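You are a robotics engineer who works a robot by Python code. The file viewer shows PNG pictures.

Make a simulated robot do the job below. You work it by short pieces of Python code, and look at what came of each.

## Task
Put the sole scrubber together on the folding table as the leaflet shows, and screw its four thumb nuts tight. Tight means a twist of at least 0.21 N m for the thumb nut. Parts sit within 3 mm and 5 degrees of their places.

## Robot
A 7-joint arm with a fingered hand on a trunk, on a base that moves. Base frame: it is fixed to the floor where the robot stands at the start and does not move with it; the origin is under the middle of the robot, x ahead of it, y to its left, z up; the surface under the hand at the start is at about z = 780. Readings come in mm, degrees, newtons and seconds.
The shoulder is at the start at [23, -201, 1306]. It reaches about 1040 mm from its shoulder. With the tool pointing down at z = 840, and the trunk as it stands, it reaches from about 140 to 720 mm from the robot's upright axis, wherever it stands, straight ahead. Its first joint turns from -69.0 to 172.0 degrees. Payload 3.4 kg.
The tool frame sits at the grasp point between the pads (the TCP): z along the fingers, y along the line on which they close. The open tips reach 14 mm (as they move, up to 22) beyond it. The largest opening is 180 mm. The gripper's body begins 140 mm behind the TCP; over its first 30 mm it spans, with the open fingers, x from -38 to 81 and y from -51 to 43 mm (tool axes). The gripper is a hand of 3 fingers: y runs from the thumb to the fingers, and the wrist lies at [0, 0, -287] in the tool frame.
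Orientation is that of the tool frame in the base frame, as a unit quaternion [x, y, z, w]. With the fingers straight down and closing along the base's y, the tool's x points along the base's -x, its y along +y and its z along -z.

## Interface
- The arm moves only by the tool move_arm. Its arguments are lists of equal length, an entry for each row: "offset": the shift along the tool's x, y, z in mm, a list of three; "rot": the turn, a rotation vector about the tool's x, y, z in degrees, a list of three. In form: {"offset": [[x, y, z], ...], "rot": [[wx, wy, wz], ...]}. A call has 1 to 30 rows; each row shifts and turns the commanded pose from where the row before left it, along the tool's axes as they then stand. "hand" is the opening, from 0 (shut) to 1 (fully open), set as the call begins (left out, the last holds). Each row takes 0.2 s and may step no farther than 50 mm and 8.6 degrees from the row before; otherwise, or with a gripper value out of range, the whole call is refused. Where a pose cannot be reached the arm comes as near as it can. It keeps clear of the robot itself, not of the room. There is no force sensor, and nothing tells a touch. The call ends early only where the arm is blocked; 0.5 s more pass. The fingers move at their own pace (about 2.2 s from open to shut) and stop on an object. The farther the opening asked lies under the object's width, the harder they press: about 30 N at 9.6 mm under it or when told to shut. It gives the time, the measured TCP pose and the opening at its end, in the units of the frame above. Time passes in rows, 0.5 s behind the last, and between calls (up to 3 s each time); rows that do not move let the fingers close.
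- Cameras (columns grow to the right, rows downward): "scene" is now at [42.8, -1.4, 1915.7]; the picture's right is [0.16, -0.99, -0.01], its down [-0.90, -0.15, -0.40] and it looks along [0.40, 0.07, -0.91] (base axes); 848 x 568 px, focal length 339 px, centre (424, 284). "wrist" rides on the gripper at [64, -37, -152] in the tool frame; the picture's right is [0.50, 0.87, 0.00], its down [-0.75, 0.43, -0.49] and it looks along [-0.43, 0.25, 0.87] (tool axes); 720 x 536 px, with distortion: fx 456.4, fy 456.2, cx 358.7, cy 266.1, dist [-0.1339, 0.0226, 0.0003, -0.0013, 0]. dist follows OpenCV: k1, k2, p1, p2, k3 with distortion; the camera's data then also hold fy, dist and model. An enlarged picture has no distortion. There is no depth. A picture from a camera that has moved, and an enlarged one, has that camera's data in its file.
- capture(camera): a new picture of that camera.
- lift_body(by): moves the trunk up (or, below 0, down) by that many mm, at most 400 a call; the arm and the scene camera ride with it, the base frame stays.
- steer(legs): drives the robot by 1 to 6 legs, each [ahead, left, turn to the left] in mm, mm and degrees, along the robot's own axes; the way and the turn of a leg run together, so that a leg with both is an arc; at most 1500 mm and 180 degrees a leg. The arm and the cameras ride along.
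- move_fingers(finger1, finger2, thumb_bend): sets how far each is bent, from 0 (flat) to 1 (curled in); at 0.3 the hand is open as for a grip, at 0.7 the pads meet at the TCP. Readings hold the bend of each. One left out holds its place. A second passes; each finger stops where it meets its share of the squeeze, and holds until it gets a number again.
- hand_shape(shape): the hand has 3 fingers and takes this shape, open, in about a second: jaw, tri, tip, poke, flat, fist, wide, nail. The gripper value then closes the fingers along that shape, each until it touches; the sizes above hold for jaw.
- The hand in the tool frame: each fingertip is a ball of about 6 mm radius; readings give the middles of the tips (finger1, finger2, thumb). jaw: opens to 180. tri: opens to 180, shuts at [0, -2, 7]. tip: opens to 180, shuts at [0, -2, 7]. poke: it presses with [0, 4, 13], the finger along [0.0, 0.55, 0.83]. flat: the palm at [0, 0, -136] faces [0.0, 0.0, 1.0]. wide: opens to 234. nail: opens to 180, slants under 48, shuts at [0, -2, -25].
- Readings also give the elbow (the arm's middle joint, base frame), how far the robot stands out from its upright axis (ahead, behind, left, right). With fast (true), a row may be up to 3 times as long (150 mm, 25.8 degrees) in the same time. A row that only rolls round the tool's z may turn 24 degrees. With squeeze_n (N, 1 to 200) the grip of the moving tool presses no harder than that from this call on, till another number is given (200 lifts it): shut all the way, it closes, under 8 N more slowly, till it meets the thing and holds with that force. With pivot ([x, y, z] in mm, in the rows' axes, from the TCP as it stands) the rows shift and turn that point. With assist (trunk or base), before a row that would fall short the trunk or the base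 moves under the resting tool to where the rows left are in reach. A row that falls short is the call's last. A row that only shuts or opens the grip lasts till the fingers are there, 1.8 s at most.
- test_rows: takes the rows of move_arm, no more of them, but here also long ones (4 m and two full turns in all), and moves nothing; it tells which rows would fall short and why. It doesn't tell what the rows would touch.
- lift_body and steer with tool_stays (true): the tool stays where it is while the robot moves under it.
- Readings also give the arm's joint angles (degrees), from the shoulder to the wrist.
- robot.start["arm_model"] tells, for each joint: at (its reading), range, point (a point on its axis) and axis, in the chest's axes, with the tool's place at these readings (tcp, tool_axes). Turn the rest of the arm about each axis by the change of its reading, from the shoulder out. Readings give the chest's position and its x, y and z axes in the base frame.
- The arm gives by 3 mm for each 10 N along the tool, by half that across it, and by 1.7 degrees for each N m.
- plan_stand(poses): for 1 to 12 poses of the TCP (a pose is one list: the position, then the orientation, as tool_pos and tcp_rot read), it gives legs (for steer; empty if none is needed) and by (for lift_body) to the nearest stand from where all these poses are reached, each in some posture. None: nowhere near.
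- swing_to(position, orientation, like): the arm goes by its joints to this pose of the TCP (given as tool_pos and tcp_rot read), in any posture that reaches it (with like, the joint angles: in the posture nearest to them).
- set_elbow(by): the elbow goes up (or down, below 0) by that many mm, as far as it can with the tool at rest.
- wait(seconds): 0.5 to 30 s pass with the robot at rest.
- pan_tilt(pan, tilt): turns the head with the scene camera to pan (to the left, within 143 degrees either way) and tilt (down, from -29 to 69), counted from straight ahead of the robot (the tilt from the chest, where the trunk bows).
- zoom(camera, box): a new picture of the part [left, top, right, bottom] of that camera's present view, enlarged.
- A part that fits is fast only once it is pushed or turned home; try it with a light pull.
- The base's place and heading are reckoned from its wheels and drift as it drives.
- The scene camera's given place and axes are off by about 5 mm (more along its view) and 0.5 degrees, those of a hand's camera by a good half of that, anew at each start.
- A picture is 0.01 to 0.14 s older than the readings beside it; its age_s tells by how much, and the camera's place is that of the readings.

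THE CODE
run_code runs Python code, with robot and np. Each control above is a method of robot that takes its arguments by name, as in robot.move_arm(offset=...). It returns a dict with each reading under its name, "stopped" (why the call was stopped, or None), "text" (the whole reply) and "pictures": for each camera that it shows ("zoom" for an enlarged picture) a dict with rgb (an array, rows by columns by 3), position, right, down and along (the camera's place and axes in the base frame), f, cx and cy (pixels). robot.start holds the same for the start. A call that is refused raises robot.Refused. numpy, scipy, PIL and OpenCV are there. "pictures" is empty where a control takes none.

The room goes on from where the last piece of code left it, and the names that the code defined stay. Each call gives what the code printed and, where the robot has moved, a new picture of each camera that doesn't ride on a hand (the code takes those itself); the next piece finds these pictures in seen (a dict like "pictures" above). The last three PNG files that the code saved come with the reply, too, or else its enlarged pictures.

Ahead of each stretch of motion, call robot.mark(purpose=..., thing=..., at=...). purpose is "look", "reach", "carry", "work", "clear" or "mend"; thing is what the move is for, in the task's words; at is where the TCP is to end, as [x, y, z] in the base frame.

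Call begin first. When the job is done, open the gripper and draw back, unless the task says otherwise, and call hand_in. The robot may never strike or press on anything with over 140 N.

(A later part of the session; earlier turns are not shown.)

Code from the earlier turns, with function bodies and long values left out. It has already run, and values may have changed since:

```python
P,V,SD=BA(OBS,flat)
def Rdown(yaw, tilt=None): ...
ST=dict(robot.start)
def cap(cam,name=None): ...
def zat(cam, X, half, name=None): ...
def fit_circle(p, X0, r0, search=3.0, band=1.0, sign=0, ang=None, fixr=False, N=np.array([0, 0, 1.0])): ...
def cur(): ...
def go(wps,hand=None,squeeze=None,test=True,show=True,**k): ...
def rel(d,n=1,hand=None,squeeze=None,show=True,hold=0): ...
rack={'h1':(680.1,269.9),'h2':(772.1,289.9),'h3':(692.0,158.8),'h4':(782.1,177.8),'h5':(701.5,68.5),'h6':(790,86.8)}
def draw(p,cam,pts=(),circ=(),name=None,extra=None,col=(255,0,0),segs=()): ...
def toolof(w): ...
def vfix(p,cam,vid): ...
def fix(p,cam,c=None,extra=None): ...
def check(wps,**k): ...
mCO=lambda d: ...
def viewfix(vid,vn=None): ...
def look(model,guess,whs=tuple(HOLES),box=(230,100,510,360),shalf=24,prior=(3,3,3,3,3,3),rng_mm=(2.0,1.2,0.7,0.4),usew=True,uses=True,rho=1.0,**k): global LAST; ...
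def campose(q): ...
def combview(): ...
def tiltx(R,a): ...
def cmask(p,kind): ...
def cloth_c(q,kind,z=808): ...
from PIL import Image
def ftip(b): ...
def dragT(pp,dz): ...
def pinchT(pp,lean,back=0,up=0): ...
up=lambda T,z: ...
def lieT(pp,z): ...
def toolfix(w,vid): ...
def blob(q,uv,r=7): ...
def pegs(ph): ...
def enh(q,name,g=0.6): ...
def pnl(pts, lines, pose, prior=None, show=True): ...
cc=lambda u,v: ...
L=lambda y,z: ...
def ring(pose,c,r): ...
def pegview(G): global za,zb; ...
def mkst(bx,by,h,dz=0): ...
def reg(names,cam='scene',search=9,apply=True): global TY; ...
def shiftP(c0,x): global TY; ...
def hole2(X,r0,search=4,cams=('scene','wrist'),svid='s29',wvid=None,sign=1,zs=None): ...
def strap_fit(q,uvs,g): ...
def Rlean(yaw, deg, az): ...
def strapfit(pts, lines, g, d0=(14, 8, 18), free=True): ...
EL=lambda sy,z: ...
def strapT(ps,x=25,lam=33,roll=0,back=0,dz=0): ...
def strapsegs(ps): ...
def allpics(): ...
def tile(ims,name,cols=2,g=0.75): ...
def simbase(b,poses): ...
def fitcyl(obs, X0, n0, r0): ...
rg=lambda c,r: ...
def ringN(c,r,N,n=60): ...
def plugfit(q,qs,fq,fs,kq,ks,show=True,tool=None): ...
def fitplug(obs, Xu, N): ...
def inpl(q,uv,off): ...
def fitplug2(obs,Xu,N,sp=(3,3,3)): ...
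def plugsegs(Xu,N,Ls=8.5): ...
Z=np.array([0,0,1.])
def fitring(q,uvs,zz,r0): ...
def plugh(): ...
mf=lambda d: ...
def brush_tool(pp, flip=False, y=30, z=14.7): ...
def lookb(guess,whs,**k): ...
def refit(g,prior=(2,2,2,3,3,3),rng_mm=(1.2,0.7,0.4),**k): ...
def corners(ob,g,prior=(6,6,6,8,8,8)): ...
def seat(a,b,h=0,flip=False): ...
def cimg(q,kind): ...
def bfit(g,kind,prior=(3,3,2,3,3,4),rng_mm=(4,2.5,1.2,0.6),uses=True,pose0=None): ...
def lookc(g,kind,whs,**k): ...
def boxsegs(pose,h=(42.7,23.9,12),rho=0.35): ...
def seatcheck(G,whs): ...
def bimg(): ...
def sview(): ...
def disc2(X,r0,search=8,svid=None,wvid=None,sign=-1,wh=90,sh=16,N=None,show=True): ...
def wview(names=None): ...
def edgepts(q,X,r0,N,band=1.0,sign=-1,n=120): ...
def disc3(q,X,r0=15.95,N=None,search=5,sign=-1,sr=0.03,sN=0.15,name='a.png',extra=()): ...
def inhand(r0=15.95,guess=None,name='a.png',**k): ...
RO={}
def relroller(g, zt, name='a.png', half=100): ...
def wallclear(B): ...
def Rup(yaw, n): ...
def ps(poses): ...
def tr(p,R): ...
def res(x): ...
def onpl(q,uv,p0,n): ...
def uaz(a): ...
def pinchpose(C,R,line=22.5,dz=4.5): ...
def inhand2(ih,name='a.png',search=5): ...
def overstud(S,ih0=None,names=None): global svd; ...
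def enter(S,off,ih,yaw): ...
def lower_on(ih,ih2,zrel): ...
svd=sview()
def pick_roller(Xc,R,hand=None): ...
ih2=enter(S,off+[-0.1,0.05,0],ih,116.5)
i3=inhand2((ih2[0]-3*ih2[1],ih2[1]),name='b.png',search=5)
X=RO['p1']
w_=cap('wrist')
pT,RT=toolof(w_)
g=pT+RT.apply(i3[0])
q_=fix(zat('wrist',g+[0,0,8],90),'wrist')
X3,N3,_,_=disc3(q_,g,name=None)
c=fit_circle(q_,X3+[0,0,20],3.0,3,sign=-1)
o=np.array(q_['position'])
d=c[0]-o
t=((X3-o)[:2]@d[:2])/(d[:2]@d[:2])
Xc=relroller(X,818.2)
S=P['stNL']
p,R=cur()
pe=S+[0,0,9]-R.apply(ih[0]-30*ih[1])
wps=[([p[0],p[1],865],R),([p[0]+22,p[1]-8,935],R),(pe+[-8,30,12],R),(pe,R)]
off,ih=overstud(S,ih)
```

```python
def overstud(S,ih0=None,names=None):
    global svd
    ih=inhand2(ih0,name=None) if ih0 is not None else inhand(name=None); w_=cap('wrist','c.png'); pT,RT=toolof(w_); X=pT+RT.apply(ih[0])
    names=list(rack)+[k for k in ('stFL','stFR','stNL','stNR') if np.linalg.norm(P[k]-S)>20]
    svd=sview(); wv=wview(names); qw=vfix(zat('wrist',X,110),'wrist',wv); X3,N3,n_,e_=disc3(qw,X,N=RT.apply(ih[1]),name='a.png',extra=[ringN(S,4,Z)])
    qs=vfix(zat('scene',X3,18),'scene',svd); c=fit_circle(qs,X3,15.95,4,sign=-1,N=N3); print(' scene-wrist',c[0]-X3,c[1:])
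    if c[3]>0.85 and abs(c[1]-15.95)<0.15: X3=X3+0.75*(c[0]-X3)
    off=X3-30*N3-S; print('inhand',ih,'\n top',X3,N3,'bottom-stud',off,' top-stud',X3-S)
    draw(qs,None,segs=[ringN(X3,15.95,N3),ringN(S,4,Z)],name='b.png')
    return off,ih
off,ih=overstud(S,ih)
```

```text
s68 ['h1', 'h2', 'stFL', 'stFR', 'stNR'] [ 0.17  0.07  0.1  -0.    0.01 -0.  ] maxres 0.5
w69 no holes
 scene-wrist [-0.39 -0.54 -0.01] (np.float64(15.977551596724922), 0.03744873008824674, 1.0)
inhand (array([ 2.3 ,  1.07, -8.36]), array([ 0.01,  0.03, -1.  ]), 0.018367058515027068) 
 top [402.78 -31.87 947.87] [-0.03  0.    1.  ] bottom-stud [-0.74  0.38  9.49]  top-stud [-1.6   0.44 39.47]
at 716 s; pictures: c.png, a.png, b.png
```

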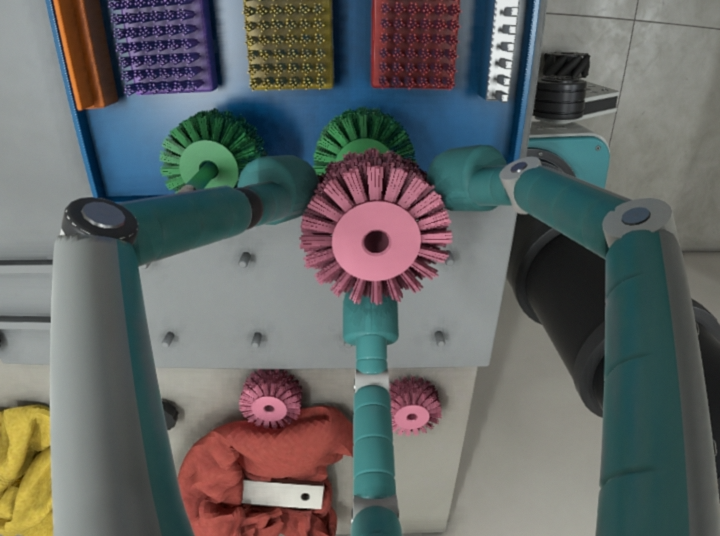

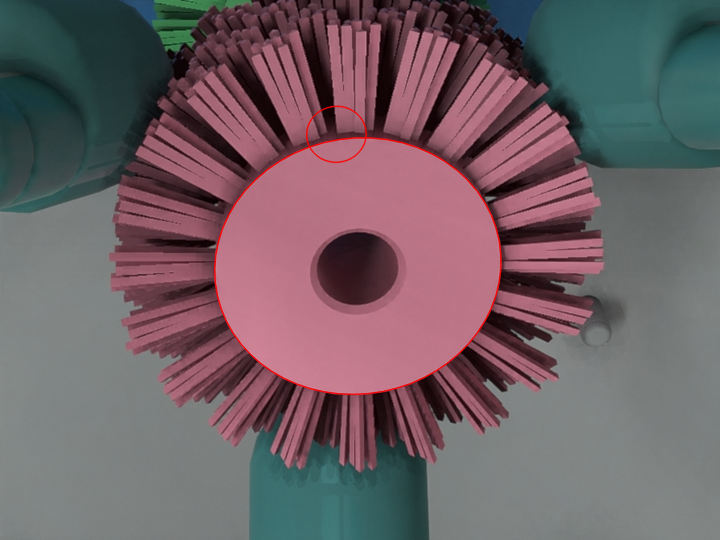

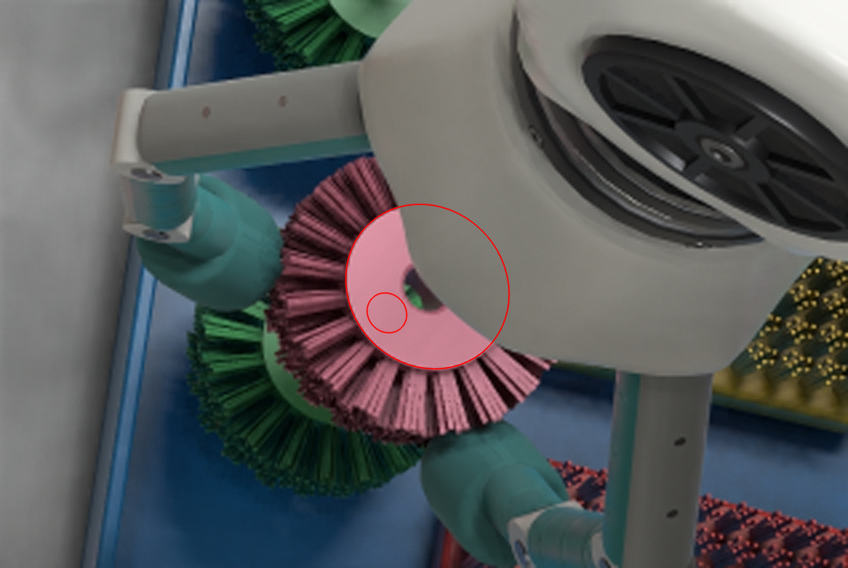

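```python
def finish_roller(S,off,ih,yaw):
    ih2=enter(S,off,ih,yaw); lower_on(ih,ih2,888.3+ih[0][2]-0.5)
    p,R=cur(); robot.mark(purpose='clear',thing='pink roller',at=[float(p[0]),float(p[1]),945.0])
    rel([0,0,0],1,hand=0.37); assert max(ST['bend'])<0.575
    i3=inhand2((ih2[0]-2*ih2[1],ih2[1]),name='c.png',search=5); print(i3); return p,R
p,R=finish_roller(S,off,ih,56.5)
X=RO['p2']
wps=[([p[0],p[1],942],R),([p[0],p[1]+50,948],Rdown(56.5)),([X[0]+3,X[1]-25,900],Rdown(56.5)),([X[0]+1,X[1],855],Rdown(56.5))]
check(wps,blend=20)
robot.mark(purpose='reach',thing='pink roller',at=[float(X[0]),float(X[1]),804.0])
go(wps,blend=20); Xc=relroller(X,810.7); print(Xc); w=cap('wrist','b.png')
```

```text
t 717.3 stop None pos [405.4, -32.0, 923.1] yaw/tilt (56.56, [0.21, 1.54, 0.0]) gap 50.1 bend [0.59, 0.6, 0.59] 
  tips [[26.6, 16.1, 6.3], [-25.8, 16.1, 5.6], [0.2, -27.9, 5.9]] 
  q [41.3, 68.4, -74.1, 130.2, -121.3, 79.4, 96.1] elb [288.2, -352.5, 1296.7] base [148.8, 194.5, -0.1] chest [150.3, 187.0, 1418.8]
  cmd [406.82 -31.67 921.46] (56.5, [0.22, 1.63, 0.0]) meas-cmd [-1.42 -0.33  1.64] [-0.01 -0.08  0.06]
(array([ 2.17,  1.02, -8.35]), array([ 0.01,  0.02, -1.  ]), 0.018602053625390802)
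t 718.7 stop None pos [406.6, -29.5, 879.1] yaw/tilt (56.62, [0.11, 1.49, 0.0]) gap 50.1 bend [0.59, 0.6, 0.59] 
  tips [[26.6, 16.1, 6.3], [-25.3, 14.5, 5.8], [0.2, -27.9, 5.9]] 
  q [39.6, 65.9, -77.6, 125.5, -125.4, 75.3, 95.8] elb [294.9, -345.3, 1281.5] base [148.8, 194.5, -0.1] chest [150.3, 187.1, 1418.8]
  cmd [406.82 -31.67 879.44] (56.5, [0.22, 1.63, 0.0]) meas-cmd [-0.22  2.17 -0.34] [-0.11 -0.14  0.12]
(array([ 2.27,  0.99, -8.34]), array([ 0.01,  0.02, -1.  ]), 0.020226592057059456)
t 720.0 stop None pos [406.4, -29.8, 879.1] yaw/tilt (56.62, [0.11, 1.49, 0.0]) gap 66.2 bend [0.55, 0.56, 0.55] 
  tips [[34.2, 20.8, 7.1], [-34.3, 20.1, 7.0], [0.3, -39.6, 6.4]] 
  q [39.6, 65.9, -77.7, 125.5, -125.4, 75.3, 95.8] elb [294.9, -345.3, 1281.5] base [148.8, 194.5, -0.1] chest [150.2, 187.0, 1418.8]
  cmd [406.82 -31.67 879.44] (56.5, [0.22, 1.63, 0.0]) meas-cmd [-0.42  1.87 -0.34] [-0.11 -0.14  0.12]
(array([ 2.41,  0.99, -7.57]), array([ 0.01,  0.03, -1.  ]), 0.01817655020285347)
rows 11 q end [  39.   24.  -84.  116. -139.   95.  120.] err 0.1 clear {'right': (288, 'elbow'), 'left': (194, 'wrist'), 'far': (437, 'wrist'), 'table': (195, 'hand')} | every row is in reach
t 722.8 stop None pos [378.4, 220.2, 856.3] yaw/tilt (56.56, [0.0, 0.0, 0.0]) gap 65.4 bend [0.55, 0.55, 0.55] 
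  tips [[34.2, 20.8, 7.1], [-34.5, 19.6, 8.2], [0.3, -39.6, 6.4]] 
  q [38.4, 24.2, -83.0, 115.7, -139.0, 95.4, 119.9] elb [396.2, -134.4, 1136.0] base [148.8, 194.4, -0.1] chest [149.5, 189.5, 1418.6]
  cmd [376.04 219.92 855.  ] (56.5, [0.0, 0.0, 0.0]) meas-cmd [2.36 0.28 1.3 ] [0.   0.   0.06]
seen [374.31 219.78 806.86] [0. 0. 1.] 120 0.022 level fit [374.35 218.4  810.7 ] 15.65 tool by cam [375.85 220.88 857.05] cmd [376.04 219.92 855.  ]
[374.5  218.82 804.81]
at 723 s; pictures: scene, c.png, a.png, b.png
```

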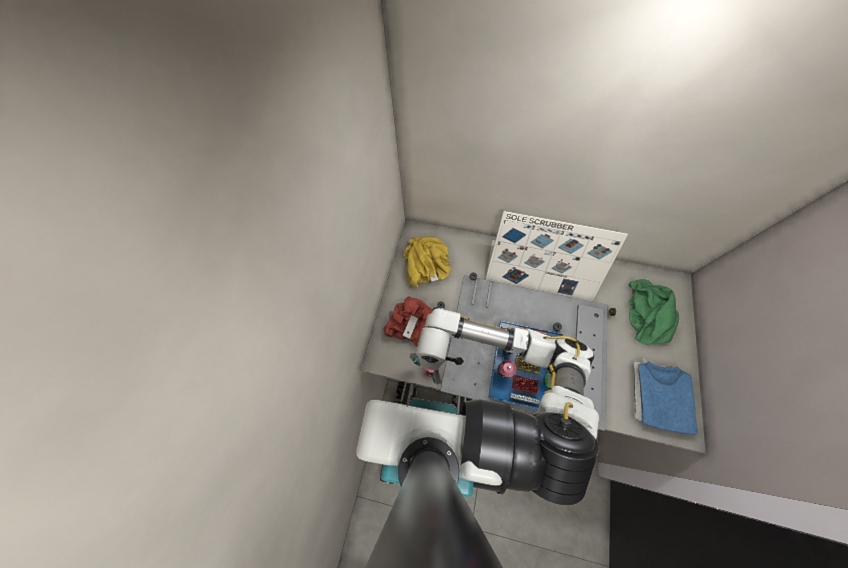

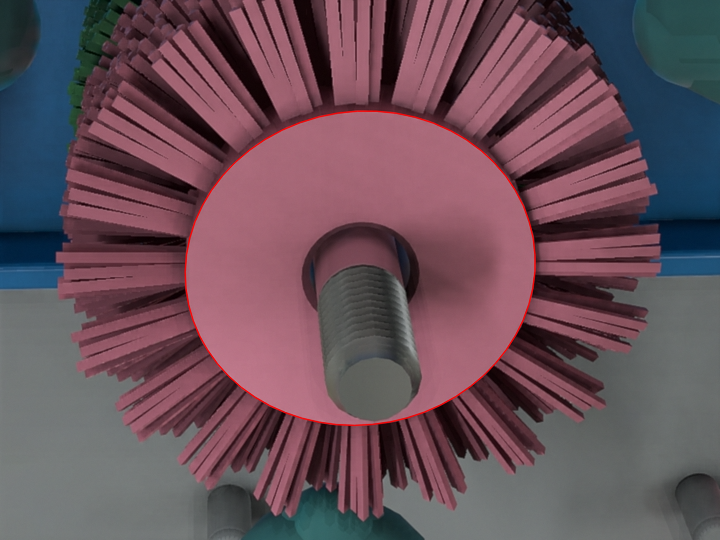

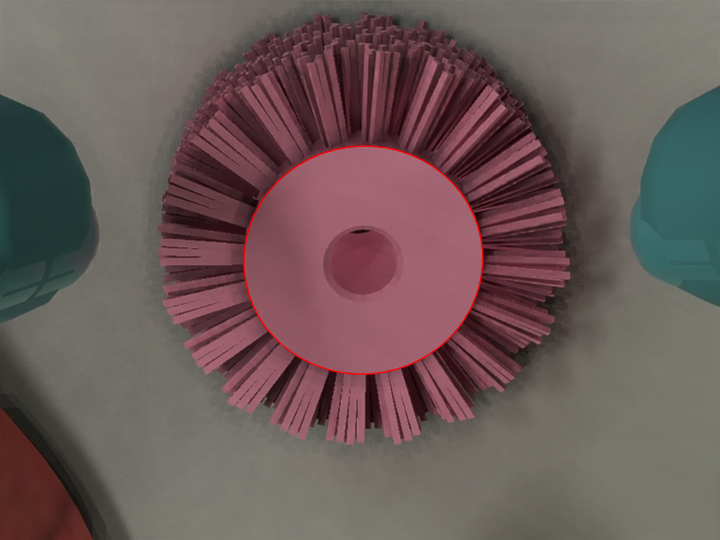

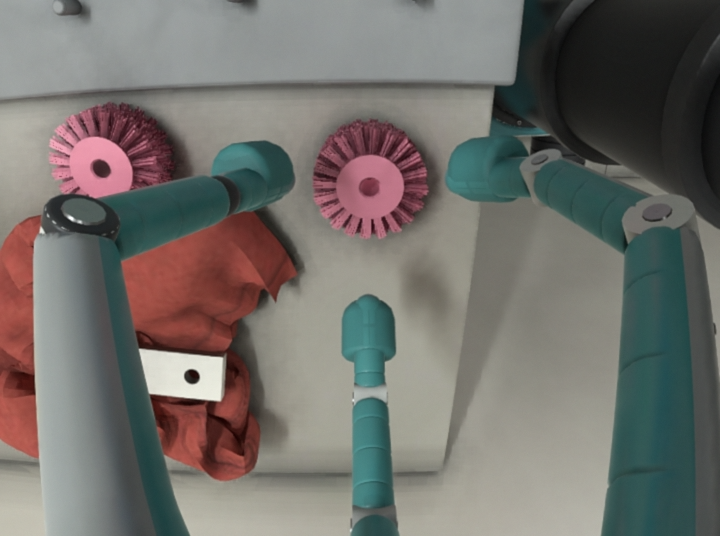

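```python
ih=pick_roller(Xc,Rdown(56.5))
assert 47<ST['finger_gap']<54 and abs(ih[0][2]+7)<2.5
S=P['stNR']; p,R=cur(); R2=Rup(116.5,ih[1]); pe=S+[0,0,9]-R2.apply(ih[0]-30*ih[1])
wps=[([p[0],p[1]-3,850],R),([p[0]+35,p[1]-100,955],Rdown(70)),([425,-40,960],Rdown(95)),(pe+[8,40,18],R2),(pe,R2)]
check(wps,blend=22)
robot.mark(purpose='carry',thing='pink roller',at=[float(S[0]),float(S[1]),881.0])
go(wps,blend=22); off,ih=overstud(S,ih)
```

```text
t 724.2 stop None pos [373.8, 217.8, 799.8] yaw/tilt (56.56, [0.0, 0.0, 0.0]) gap 65.4 bend [0.55, 0.55, 0.55] 
  tips [[34.2, 20.8, 7.1], [-34.5, 19.6, 8.2], [0.3, -39.6, 6.4]] 
  q [35.1, 24.4, -85.2, 109.2, -143.2, 88.5, 117.1] elb [381.0, -136.2, 1123.5] base [148.8, 194.5, -0.1] chest [149.3, 189.4, 1418.6]
  cmd [374.5  218.82 798.51] (56.5, [0.0, 0.0, 0.0]) meas-cmd [-0.7  -1.02  1.29] [ 0.   -0.    0.06]
t 725.5 stop None pos [373.9, 217.6, 799.6] yaw/tilt (56.56, [0.0, 0.0, 0.0]) gap 49.2 bend [0.6, 0.59, 0.59] 
  tips [[26.3, 15.3, 6.5], [-25.7, 15.3, 6.9], [0.3, -28.2, 6.1]] 
  q [35.1, 24.4, -85.2, 109.2, -143.2, 88.5, 117.1] elb [381.0, -136.2, 1123.5] base [148.8, 194.5, -0.1] chest [149.4, 189.5, 1418.6]
  cmd [374.5  218.82 798.51] (56.5, [0.0, 0.0, 0.0]) meas-cmd [-0.6  -1.22  1.09] [ 0.   -0.    0.06]
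(array([-0.47,  1.4 , -8.27]), array([-0.01,  0.02, -1.  ]), 0.01801889757511521) 49.2
rows 16 q end [  48.   93.  -84.  124. -109.   60.    9.] err 0.2 clear {'right': (241, 'elbow'), 'left': (199, 'wrist'), 'far': (428, 'wrist'), 'table': (154, 'hand')} | every row is in reach
t 729.3 stop None pos [396.3, -188.5, 940.8] yaw/tilt (116.66, [-0.36, 1.16, 0.0]) gap 49.2 bend [0.6, 0.59, 0.59] 
  tips [[24.9, 14.8, 7.4], [-28.0, 14.2, 6.3], [0.3, -28.2, 6.1]] 
  q [45.9, 92.9, -81.0, 124.7, -110.0, 61.8, 11.0] elb [183.6, -395.1, 1415.1] base [148.7, 194.5, -0.1] chest [149.6, 185.5, 1418.5]
  cmd [ 396.22 -188.02  939.12] (116.5, [-0.22, 1.15, 0.0]) meas-cmd [ 0.08 -0.48  1.68] [-0.13  0.02  0.16]
s70 ['h3', 'h5', 'h6', 'stFL', 'stNL'] [-0.11 -0.06 -0.06 -0.   -0.   -0.01] maxres 0.4
w71 ['stFR'] [-0.07 -0.49 -0.27 -0.03  0.01 -0.  ] maxres 0.0
 scene-wrist [-0.38  0.34 -0.  ] (np.float64(15.943776109571083), 0.03839994551173463, 0.9861111111111112)
inhand (array([-1.36,  1.29, -8.11]), array([-0.01,  0.02, -1.  ]), 0.020541866651603513) 
 top [ 393.82 -186.84  948.42] [-0.    0.01  1.  ] bottom-stud [-1.08  1.18 10.  ]  top-stud [-1.1   1.35 40.  ]
at 729 s; pictures: scene, c.png, a.png, b.png
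```

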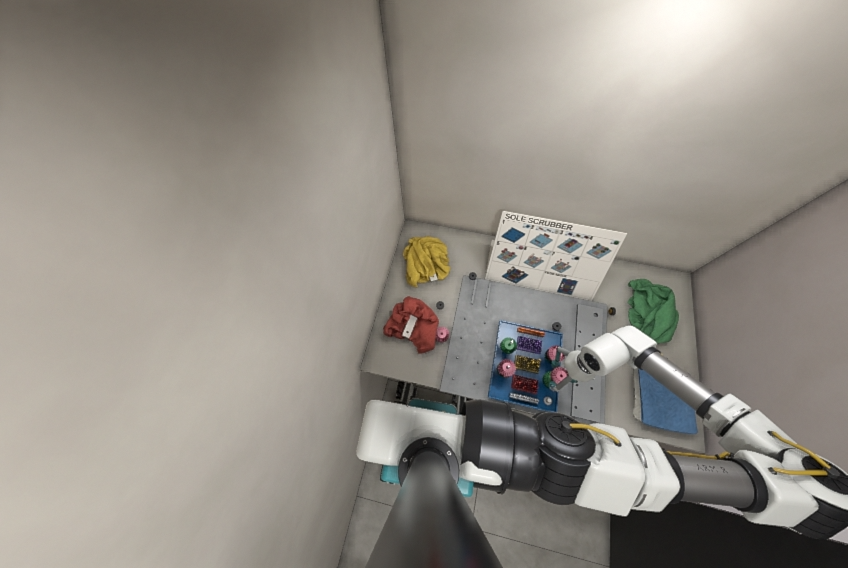

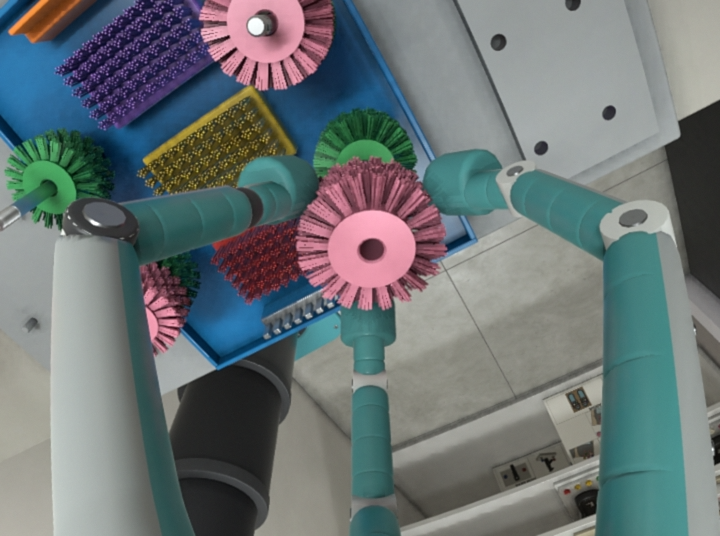

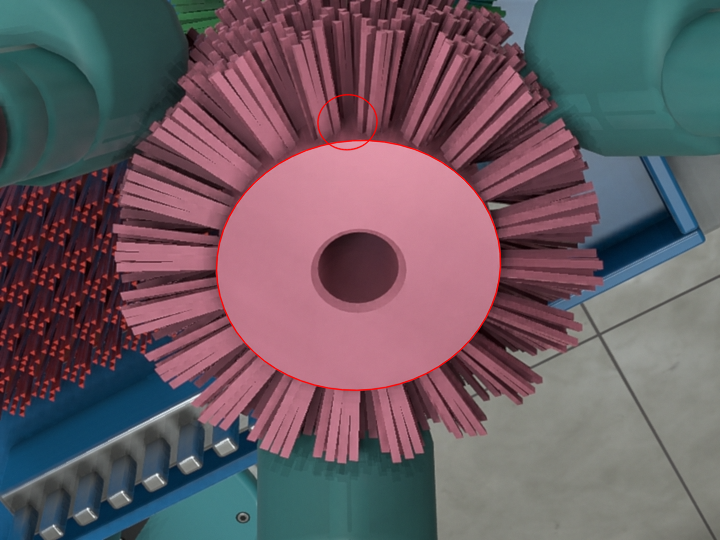

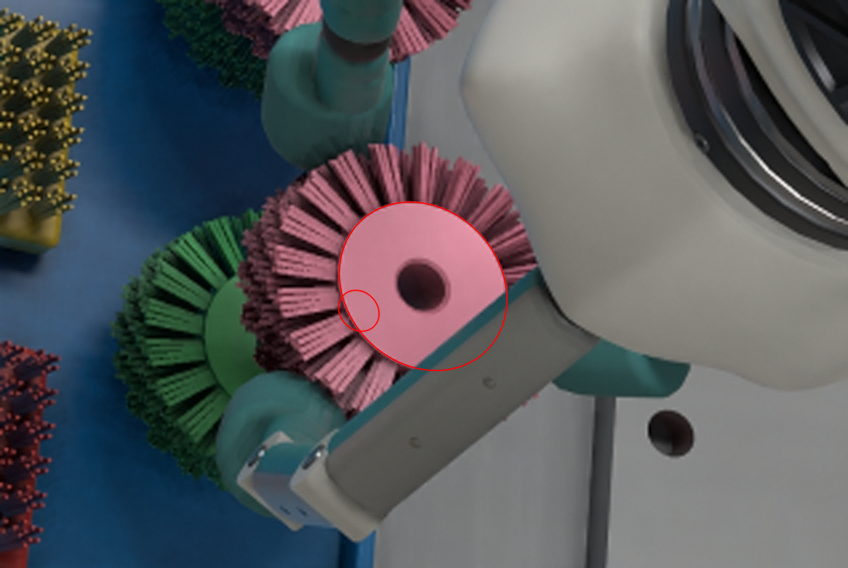

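```python
p,R=finish_roller(S,off,ih,116.5)
X=np.array([503.2,199.6,806.6])
wps=[([p[0],p[1],942],R),([p[0]+15,p[1]+50,950],Rdown(116.5)),([X[0]-8,X[1]-60,930],Rdown(116.5)),([X[0],X[1]-4,856],Rdown(116.5))]
check(wps,blend=20)
robot.mark(purpose='reach',thing='pink roller',at=[float(X[0]),float(X[1]),801.0])
go(wps,blend=20); Xc=relroller(X,806.6); print(Xc); w=cap('wrist','b.png')
```

```text
t 730.9 stop None pos [396.7, -188.1, 921.8] yaw/tilt (116.66, [-0.4, 1.32, 0.0]) gap 49.2 bend [0.6, 0.59, 0.59] 
  tips [[24.5, 15.4, 6.0], [-26.9, 16.3, 6.8], [0.3, -28.2, 6.1]] 
  q [44.6, 91.2, -81.9, 122.9, -111.6, 60.2, 11.5] elb [193.2, -391.7, 1405.9] base [148.8, 194.5, -0.1] chest [149.6, 185.3, 1418.5]
  cmd [ 397.34 -189.22  921.11] (116.5, [-0.14, 1.25, 0.0]) meas-cmd [-0.64  1.12  0.69] [-0.25  0.07  0.16]
(array([-1.5 ,  1.48, -8.14]), array([-0.01,  0.02, -1.  ]), 0.0203928532918507)
t 732.5 stop None pos [397.1, -190.2, 879.0] yaw/tilt (116.66, [-0.36, 1.16, 0.0]) gap 49.4 bend [0.6, 0.59, 0.59] 
  tips [[24.5, 15.4, 6.0], [-26.9, 16.3, 6.8], [0.3, -28.2, 6.1]] 
  q [41.7, 87.2, -83.8, 118.5, -115.2, 56.5, 12.9] elb [207.1, -390.4, 1380.8] base [148.8, 194.5, -0.1] chest [149.7, 185.4, 1418.5]
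  cmd [ 397.34 -189.22  879.69] (116.5, [-0.14, 1.25, 0.0]) meas-cmd [-0.24 -0.98 -0.69] [-0.22 -0.09  0.16]
(array([-1.43,  1.42, -8.19]), array([-0.01,  0.02, -1.  ]), 0.0177200106292279)
t 733.9 stop None pos [396.3, -189.1, 879.6] yaw/tilt (116.56, [-0.4, 1.32, 0.0]) gap 66.7 bend [0.55, 0.55, 0.55] 
  tips [[33.8, 20.4, 7.1], [-34.6, 20.8, 7.7], [0.5, -39.2, 7.8]] 
  q [41.6, 87.2, -83.8, 118.5, -115.2, 56.4, 12.8] elb [206.8, -389.1, 1382.5] base [148.8, 194.5, -0.1] chest [149.7, 185.4, 1418.5]
  cmd [ 397.34 -189.22  879.69] (116.5, [-0.14, 1.25, 0.0]) meas-cmd [-1.04  0.12 -0.09] [-0.25  0.07  0.06]
(array([-1.47,  1.36, -8.25]), array([-0.  ,  0.02, -1.  ]), 0.019413395574722436)
rows 15 q end [  49.   27.  -82.  102. -128.   87.   47.] err 0.1 clear {'right': (238, 'elbow'), 'left': (211, 'wrist'), 'far': (359, 'wrist'), 'table': (195, 'hand')} | every row is in reach
t 737.4 stop None pos [503.2, 195.1, 856.0] yaw/tilt (116.66, [-0.13, 0.22, 0.0]) gap 66.5 bend [0.55, 0.55, 0.55] 
  tips [[33.8, 20.4, 7.1], [-34.6, 20.8, 7.7], [0.5, -39.2, 7.8]] 
  q [50.6, 27.0, -84.0, 101.6, -126.8, 85.2, 48.2] elb [449.1, -153.7, 1197.4] base [148.8, 194.4, -0.1] chest [149.1, 190.2, 1419.1]
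  cmd [503.2 195.6 856. ] (116.5, [0.0, 0.0, 0.0]) meas-cmd [ 0.  -0.5  0. ] [-0.13  0.22  0.16]
seen [503.41 201.86 806.3 ] [-0. -0.  1.] 120 0.02 level fit [503.51 201.79 806.6 ] 15.93 tool by cam [501.61 196.63 856.47] cmd [503.2 195.6 856. ]
[505.   200.82 805.83]
at 737 s; pictures: scene, c.png, a.png, b.png
```

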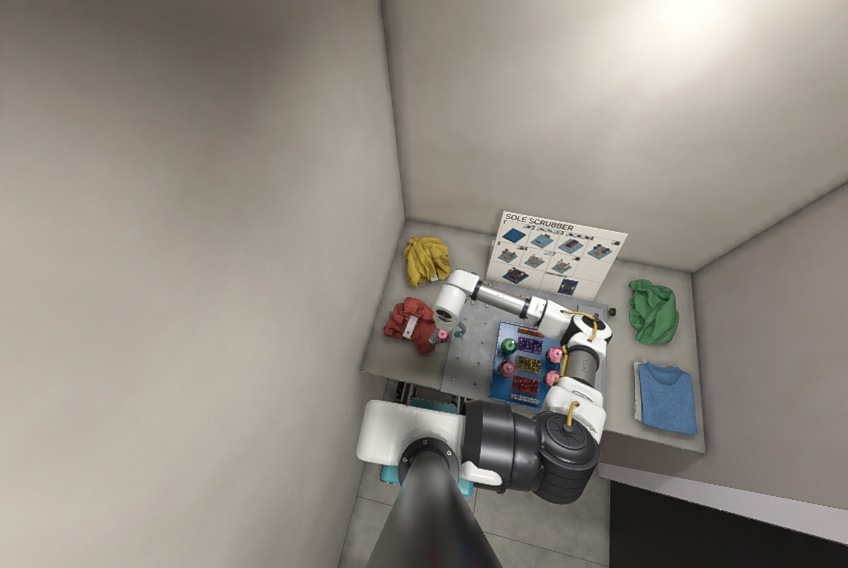

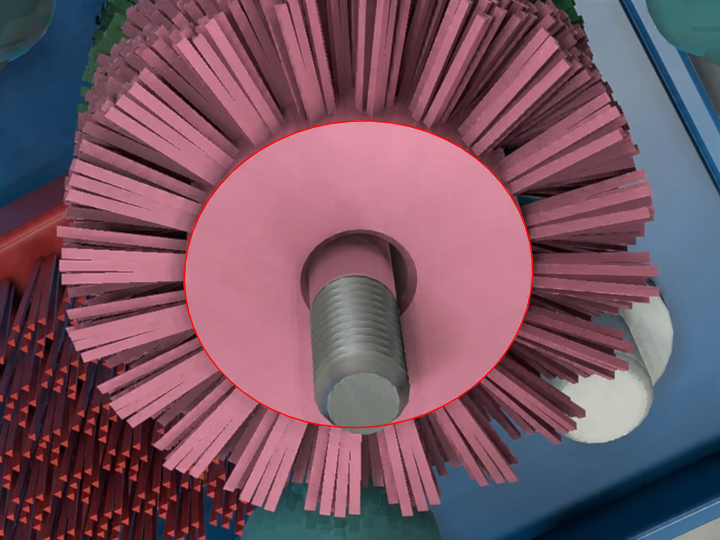

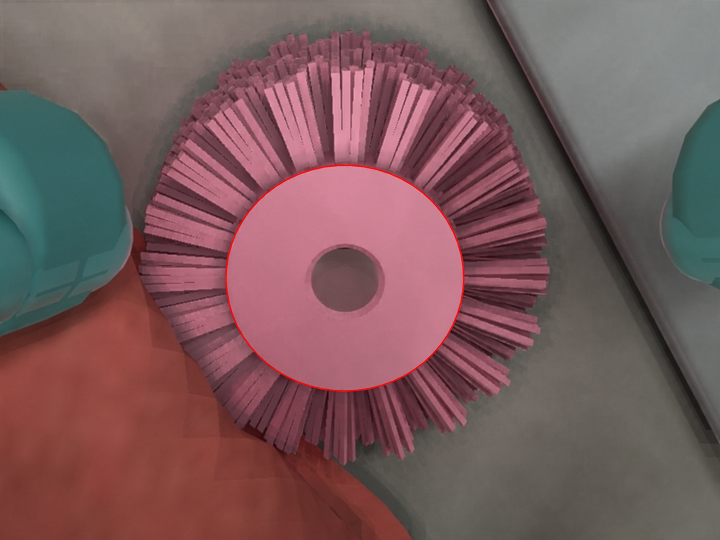

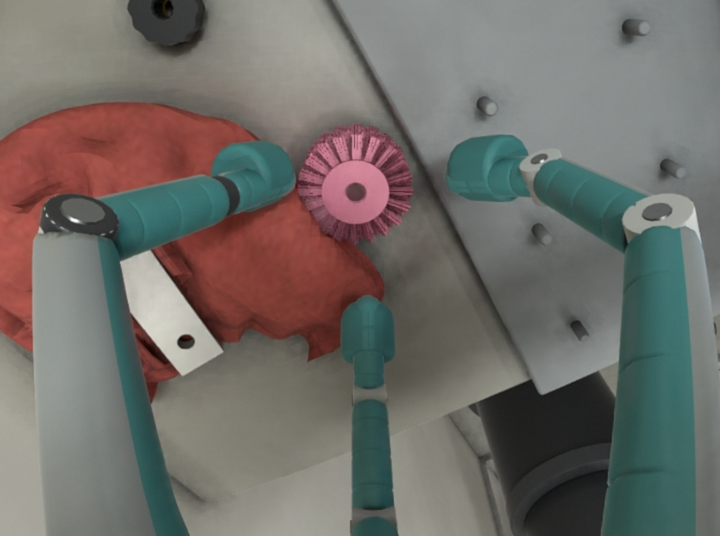

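```python
go([([Xc[0],Xc[1]-2,804.6],Rdown(116.5))],v=25,hand=0.34)
rel([0,0,0],1,hand=0.22,squeeze=20,hold=1)
ih=inhand(guess=[0,0,-2]); print(ih,ST['finger_gap']); w=cap('wrist','b.png')
```

```text
t 738.8 stop None pos [504.7, 198.6, 806.0] yaw/tilt (116.66, [-0.04, 0.16, 0.0]) gap 61.8 bend [0.57, 0.57, 0.56] 
  tips [[31.1, 19.2, 6.4], [-32.6, 18.2, 7.1], [-0.1, -36.3, 7.0]] 
  q [47.5, 25.2, -85.6, 95.2, -129.9, 80.2, 45.8] elb [434.1, -141.5, 1179.0] base [148.8, 194.5, -0.1] chest [149.0, 190.3, 1419.1]
  cmd [505.   198.82 804.6 ] (116.5, [0.0, 0.0, 0.0]) meas-cmd [-0.3  -0.22  1.4 ] [-0.04  0.16  0.16]
t 739.6 stop None pos [504.5, 198.7, 805.7] yaw/tilt (116.66, [-0.04, 0.16, 0.0]) gap 49.7 bend [0.6, 0.6, 0.59] 
  tips [[26.0, 16.8, 6.2], [-25.5, 16.0, 6.9], [-0.5, -29.3, 6.3]] 
  q [47.5, 25.2, -85.6, 95.2, -129.9, 80.2, 45.9] elb [441.0, -138.8, 1178.4] base [148.8, 194.5, -0.1] chest [149.0, 190.3, 1419.1]
  cmd [505.   198.82 804.6 ] (116.5, [0.0, 0.0, 0.0]) meas-cmd [-0.5  -0.12  1.1 ] [-0.04  0.16  0.16]
(array([ 1.26, -0.69, -0.66]), array([ 0.  ,  0.01, -1.  ]), 0.01915452397809503) 49.7
at 740 s; pictures: scene, a.png, b.png
```

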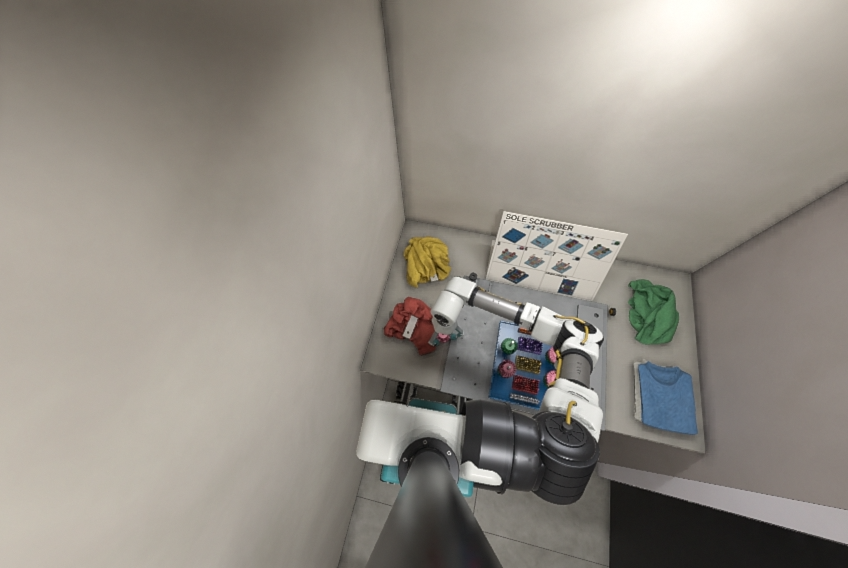

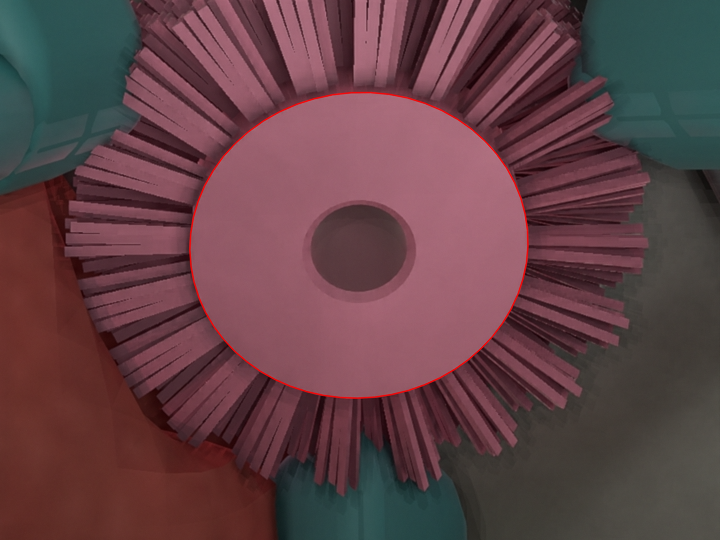

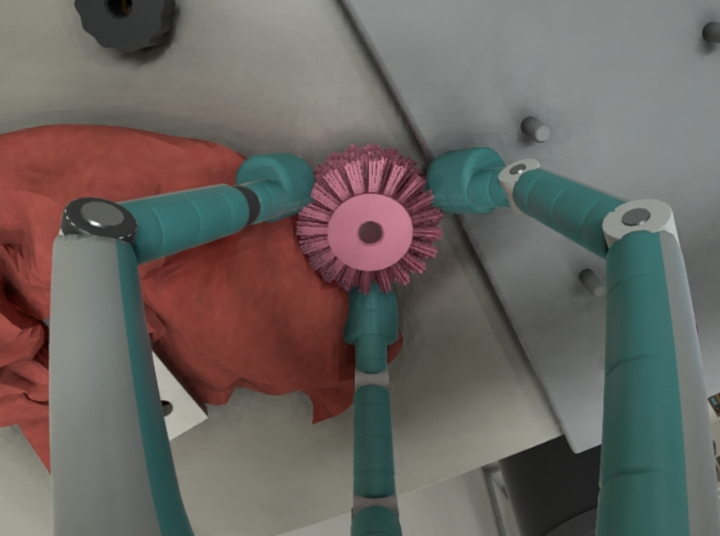

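```python
S=P['stFL']; p,R=cur(); R2=Rup(116.5,ih[1]); pe=S+[0,0,9]-R2.apply(ih[0]-30*ih[1])
robot.mark(purpose='carry',thing='pink roller',at=[float(S[0]),float(S[1]),887.0])
q0=fix(zat('scene',[500,290,800],60),'scene'); c0=cloth_c(q0,'red')
go([([p[0],p[1]-6,835],R),([p[0]-2,p[1]-45,890],R)],blend=15,v=30,vend=0.6)
w=cap('wrist','a.png'); z=zat('scene',[500,250,820],50,'b.png')
```

```text
t 741.0 stop None pos [502.3, 153.8, 889.3] yaw/tilt (116.5, [0.06, 0.1, 0.0]) gap 49.7 bend [0.6, 0.6, 0.59] 
  tips [[23.9, 15.9, 6.9], [-25.5, 16.0, 6.9], [-0.5, -29.3, 6.3]] 
  q [53.1, 33.8, -83.2, 108.4, -123.5, 86.2, 47.7] elb [439.7, -191.3, 1218.8] base [148.8, 194.5, -0.1] chest [149.0, 189.8, 1419.4]
  cmd [503.   153.82 890.  ] (116.5, [0.0, 0.0, 0.0]) meas-cmd [-0.7  -0.02 -0.7 ] [ 0.06  0.1  -0.  ]
at 741 s; pictures: scene, a.png, b.png
```

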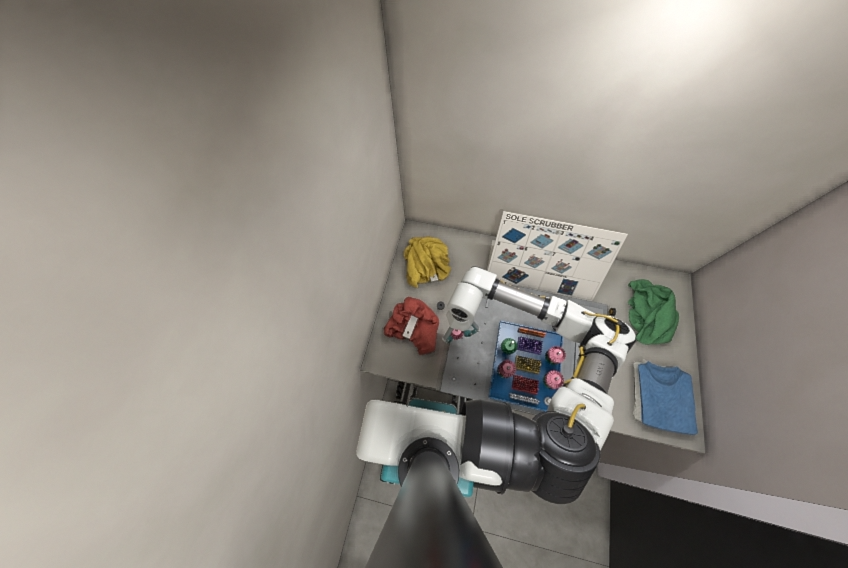

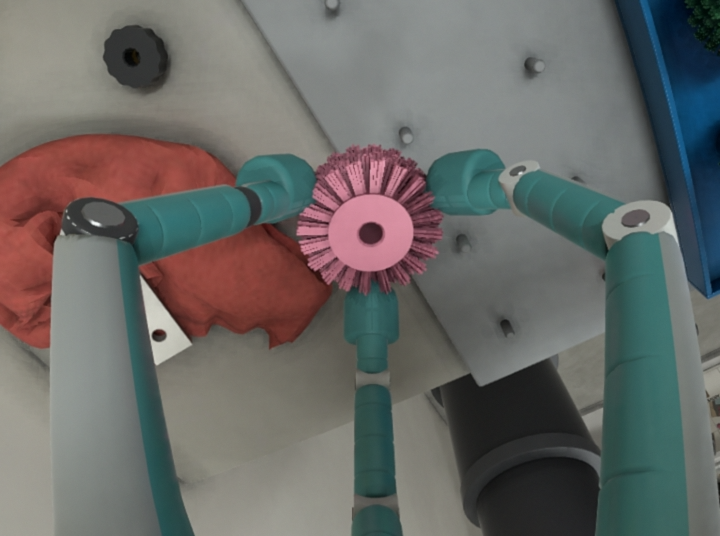

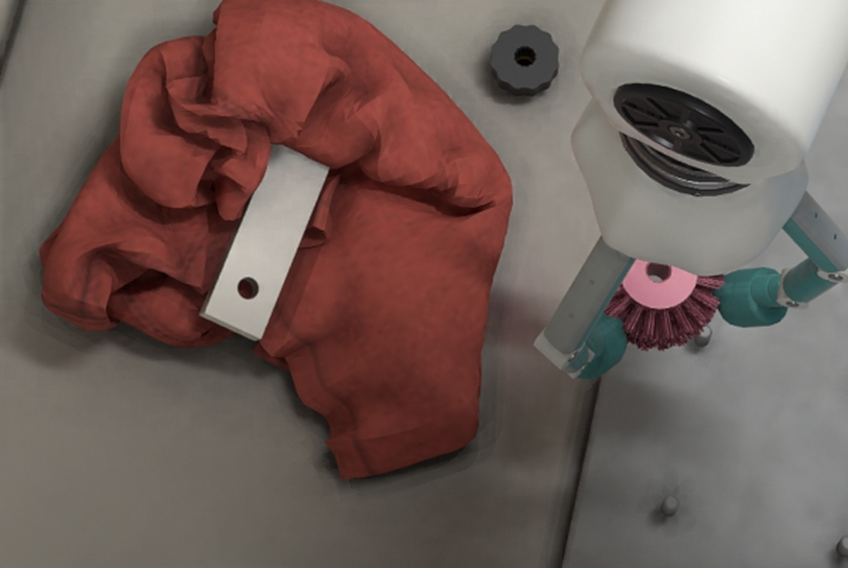

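```python
wps=[(pe+[6,85,14],R2),(pe+[0,25,10],R2),(pe,R2)]
go(wps,blend=22); off,ih=overstud(S,ih)
```

```text
t 743.1 stop None pos [487.4, -36.0, 945.6] yaw/tilt (116.5, [-0.28, 0.85, 0.0]) gap 49.7 bend [0.6, 0.6, 0.59] 
  tips [[23.9, 15.9, 6.9], [-25.5, 16.0, 6.9], [-0.5, -29.3, 6.3]] 
  q [53.9, 64.5, -78.2, 120.8, -113.8, 80.8, 30.6] elb [330.4, -342.3, 1311.2] base [148.7, 194.5, -0.1] chest [150.3, 186.3, 1420.0]
  cmd [487.13 -36.55 946.78] (116.5, [-0.37, 0.58, 0.0]) meas-cmd [ 0.27  0.55 -1.18] [ 0.09  0.27 -0.  ]
s72 9 [ 0.01 -0.01  0.02  0.    0.01  0.  ] maxres 0.8
w73 no holes
 scene-wrist [-0.36 -1.09 -0.  ] (np.float64(16.006879103752002), 0.04350245050529544, 1.0)
inhand (array([ 1.24, -0.39, -0.72]), array([ 0.  ,  0.01, -1.  ]), 0.019399685159418034) 
 top [487.41 -36.48 946.74] [ 0. -0.  1.] bottom-stud [-0.97  0.95  8.31]  top-stud [-0.9   0.89 38.31]
at 743 s; pictures: scene, c.png, a.png, b.png
```

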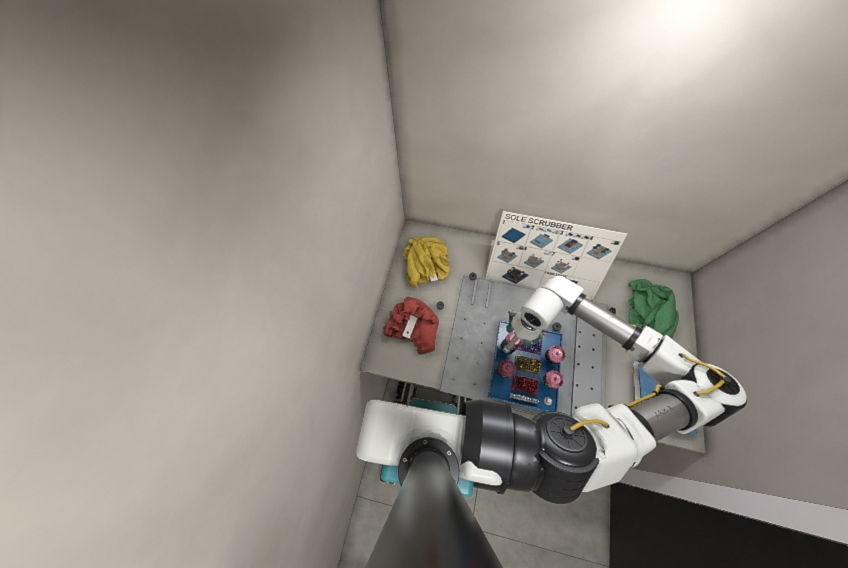

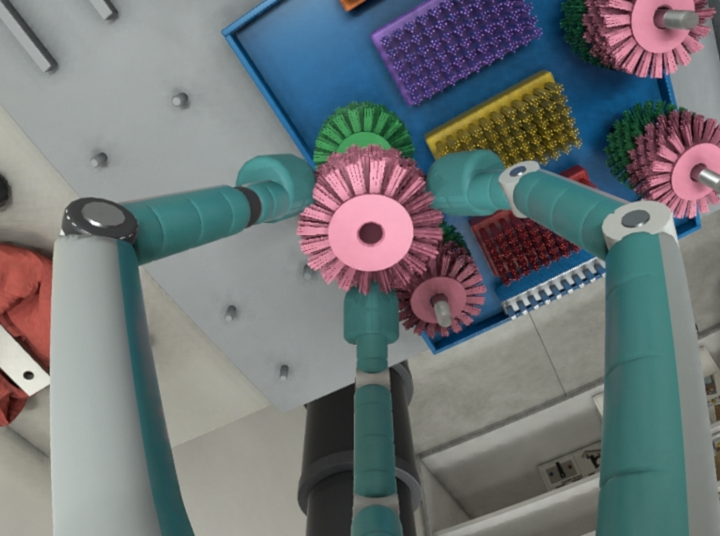

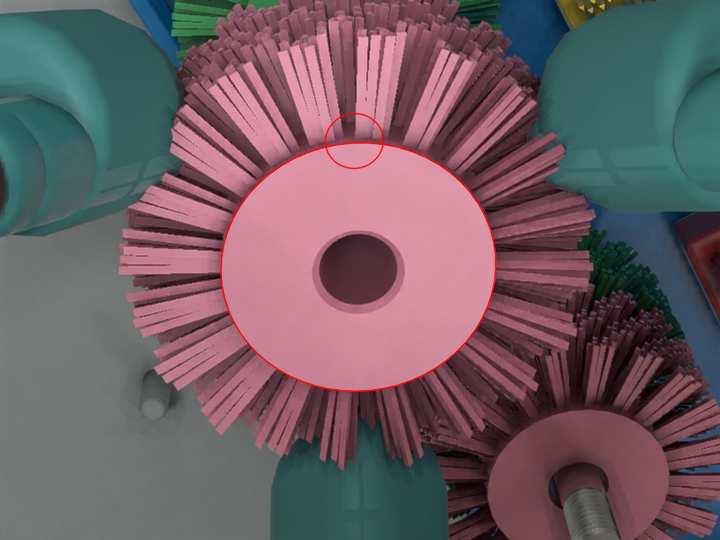

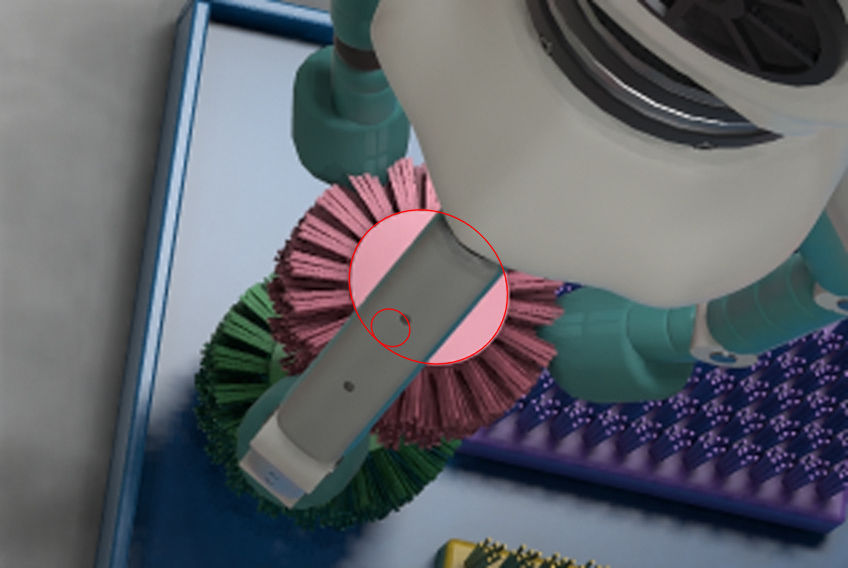

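```python
p,R=finish_roller(S,off+[-0.1,-0.2,0],ih,116.5)
svd=sview(); z=zat('scene',[515,305,825],24); qr=vfix(z,'scene',svd); Image.fromarray(np.clip(255*(z['rgb']/255.)**0.7,0,255).astype(np.uint8)).save('a.png')
z=zat('scene',[760,280,800],28); qy=vfix(z,'scene',svd); Image.fromarray(np.clip(255*(z['rgb']/255.)**0.8,0,255).astype(np.uint8)).save('b.png')
```

```text
t 744.3 stop None pos [487.9, -36.4, 930.1] yaw/tilt (116.5, [-0.44, 0.81, 0.0]) gap 49.7 bend [0.6, 0.6, 0.59] 
  tips [[23.9, 15.9, 6.9], [-25.5, 16.0, 6.9], [-0.5, -29.3, 6.3]] 
  q [52.7, 63.8, -78.8, 119.2, -115.2, 79.4, 30.1] elb [334.5, -337.2, 1304.0] base [148.8, 194.5, -0.1] chest [150.4, 186.3, 1420.0]
  cmd [488.25 -37.23 930.47] (116.5, [-0.51, 0.68, 0.0]) meas-cmd [-0.35  0.83 -0.37] [ 0.07  0.13 -0.  ]
(array([ 1.24, -0.39, -0.72]), array([ 0.  ,  0.02, -1.  ]), 0.018174437127172816)
t 745.7 stop None pos [488.6, -38.8, 888.3] yaw/tilt (116.5, [-0.44, 0.81, 0.0]) gap 49.7 bend [0.6, 0.6, 0.59] 
  tips [[23.9, 15.9, 6.9], [-25.5, 16.0, 6.9], [-0.5, -29.3, 6.3]] 
  q [50.2, 61.9, -81.7, 115.0, -118.6, 74.8, 29.6] elb [332.4, -331.2, 1291.0] base [148.8, 194.5, -0.1] chest [149.8, 187.1, 1421.2]
  cmd [488.25 -37.23 887.08] (116.5, [-0.51, 0.68, 0.0]) meas-cmd [ 0.35 -1.57  1.22] [ 0.07  0.13 -0.  ]
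(array([ 1.2 , -0.51, -0.69]), array([ 0.  ,  0.02, -1.  ]), 0.02086680869868829)
t 747.0 stop None pos [488.5, -39.2, 888.0] yaw/tilt (116.5, [-0.44, 0.81, 0.0]) gap 66.3 bend [0.55, 0.56, 0.55] 
  tips [[33.9, 19.9, 6.8], [-32.9, 21.1, 7.3], [0.2, -39.7, 6.8]] 
  q [50.2, 62.0, -81.7, 115.0, -118.6, 74.8, 29.6] elb [334.1, -331.0, 1291.8] base [148.8, 194.5, -0.1] chest [149.8, 187.0, 1421.2]
  cmd [488.25 -37.23 887.08] (116.5, [-0.51, 0.68, 0.0]) meas-cmd [ 0.25 -1.97  0.92] [ 0.07  0.13 -0.  ]
(array([ 0.82, -0.64,  0.8 ]), array([ 0.  ,  0.02, -1.  ]), 0.01872417744672994)
s74 7 [ 0.19 -0.01  0.16  0.    0.01 -0.01] maxres 0.8
at 747 s; pictures: scene, c.png, a.png, b.png
```

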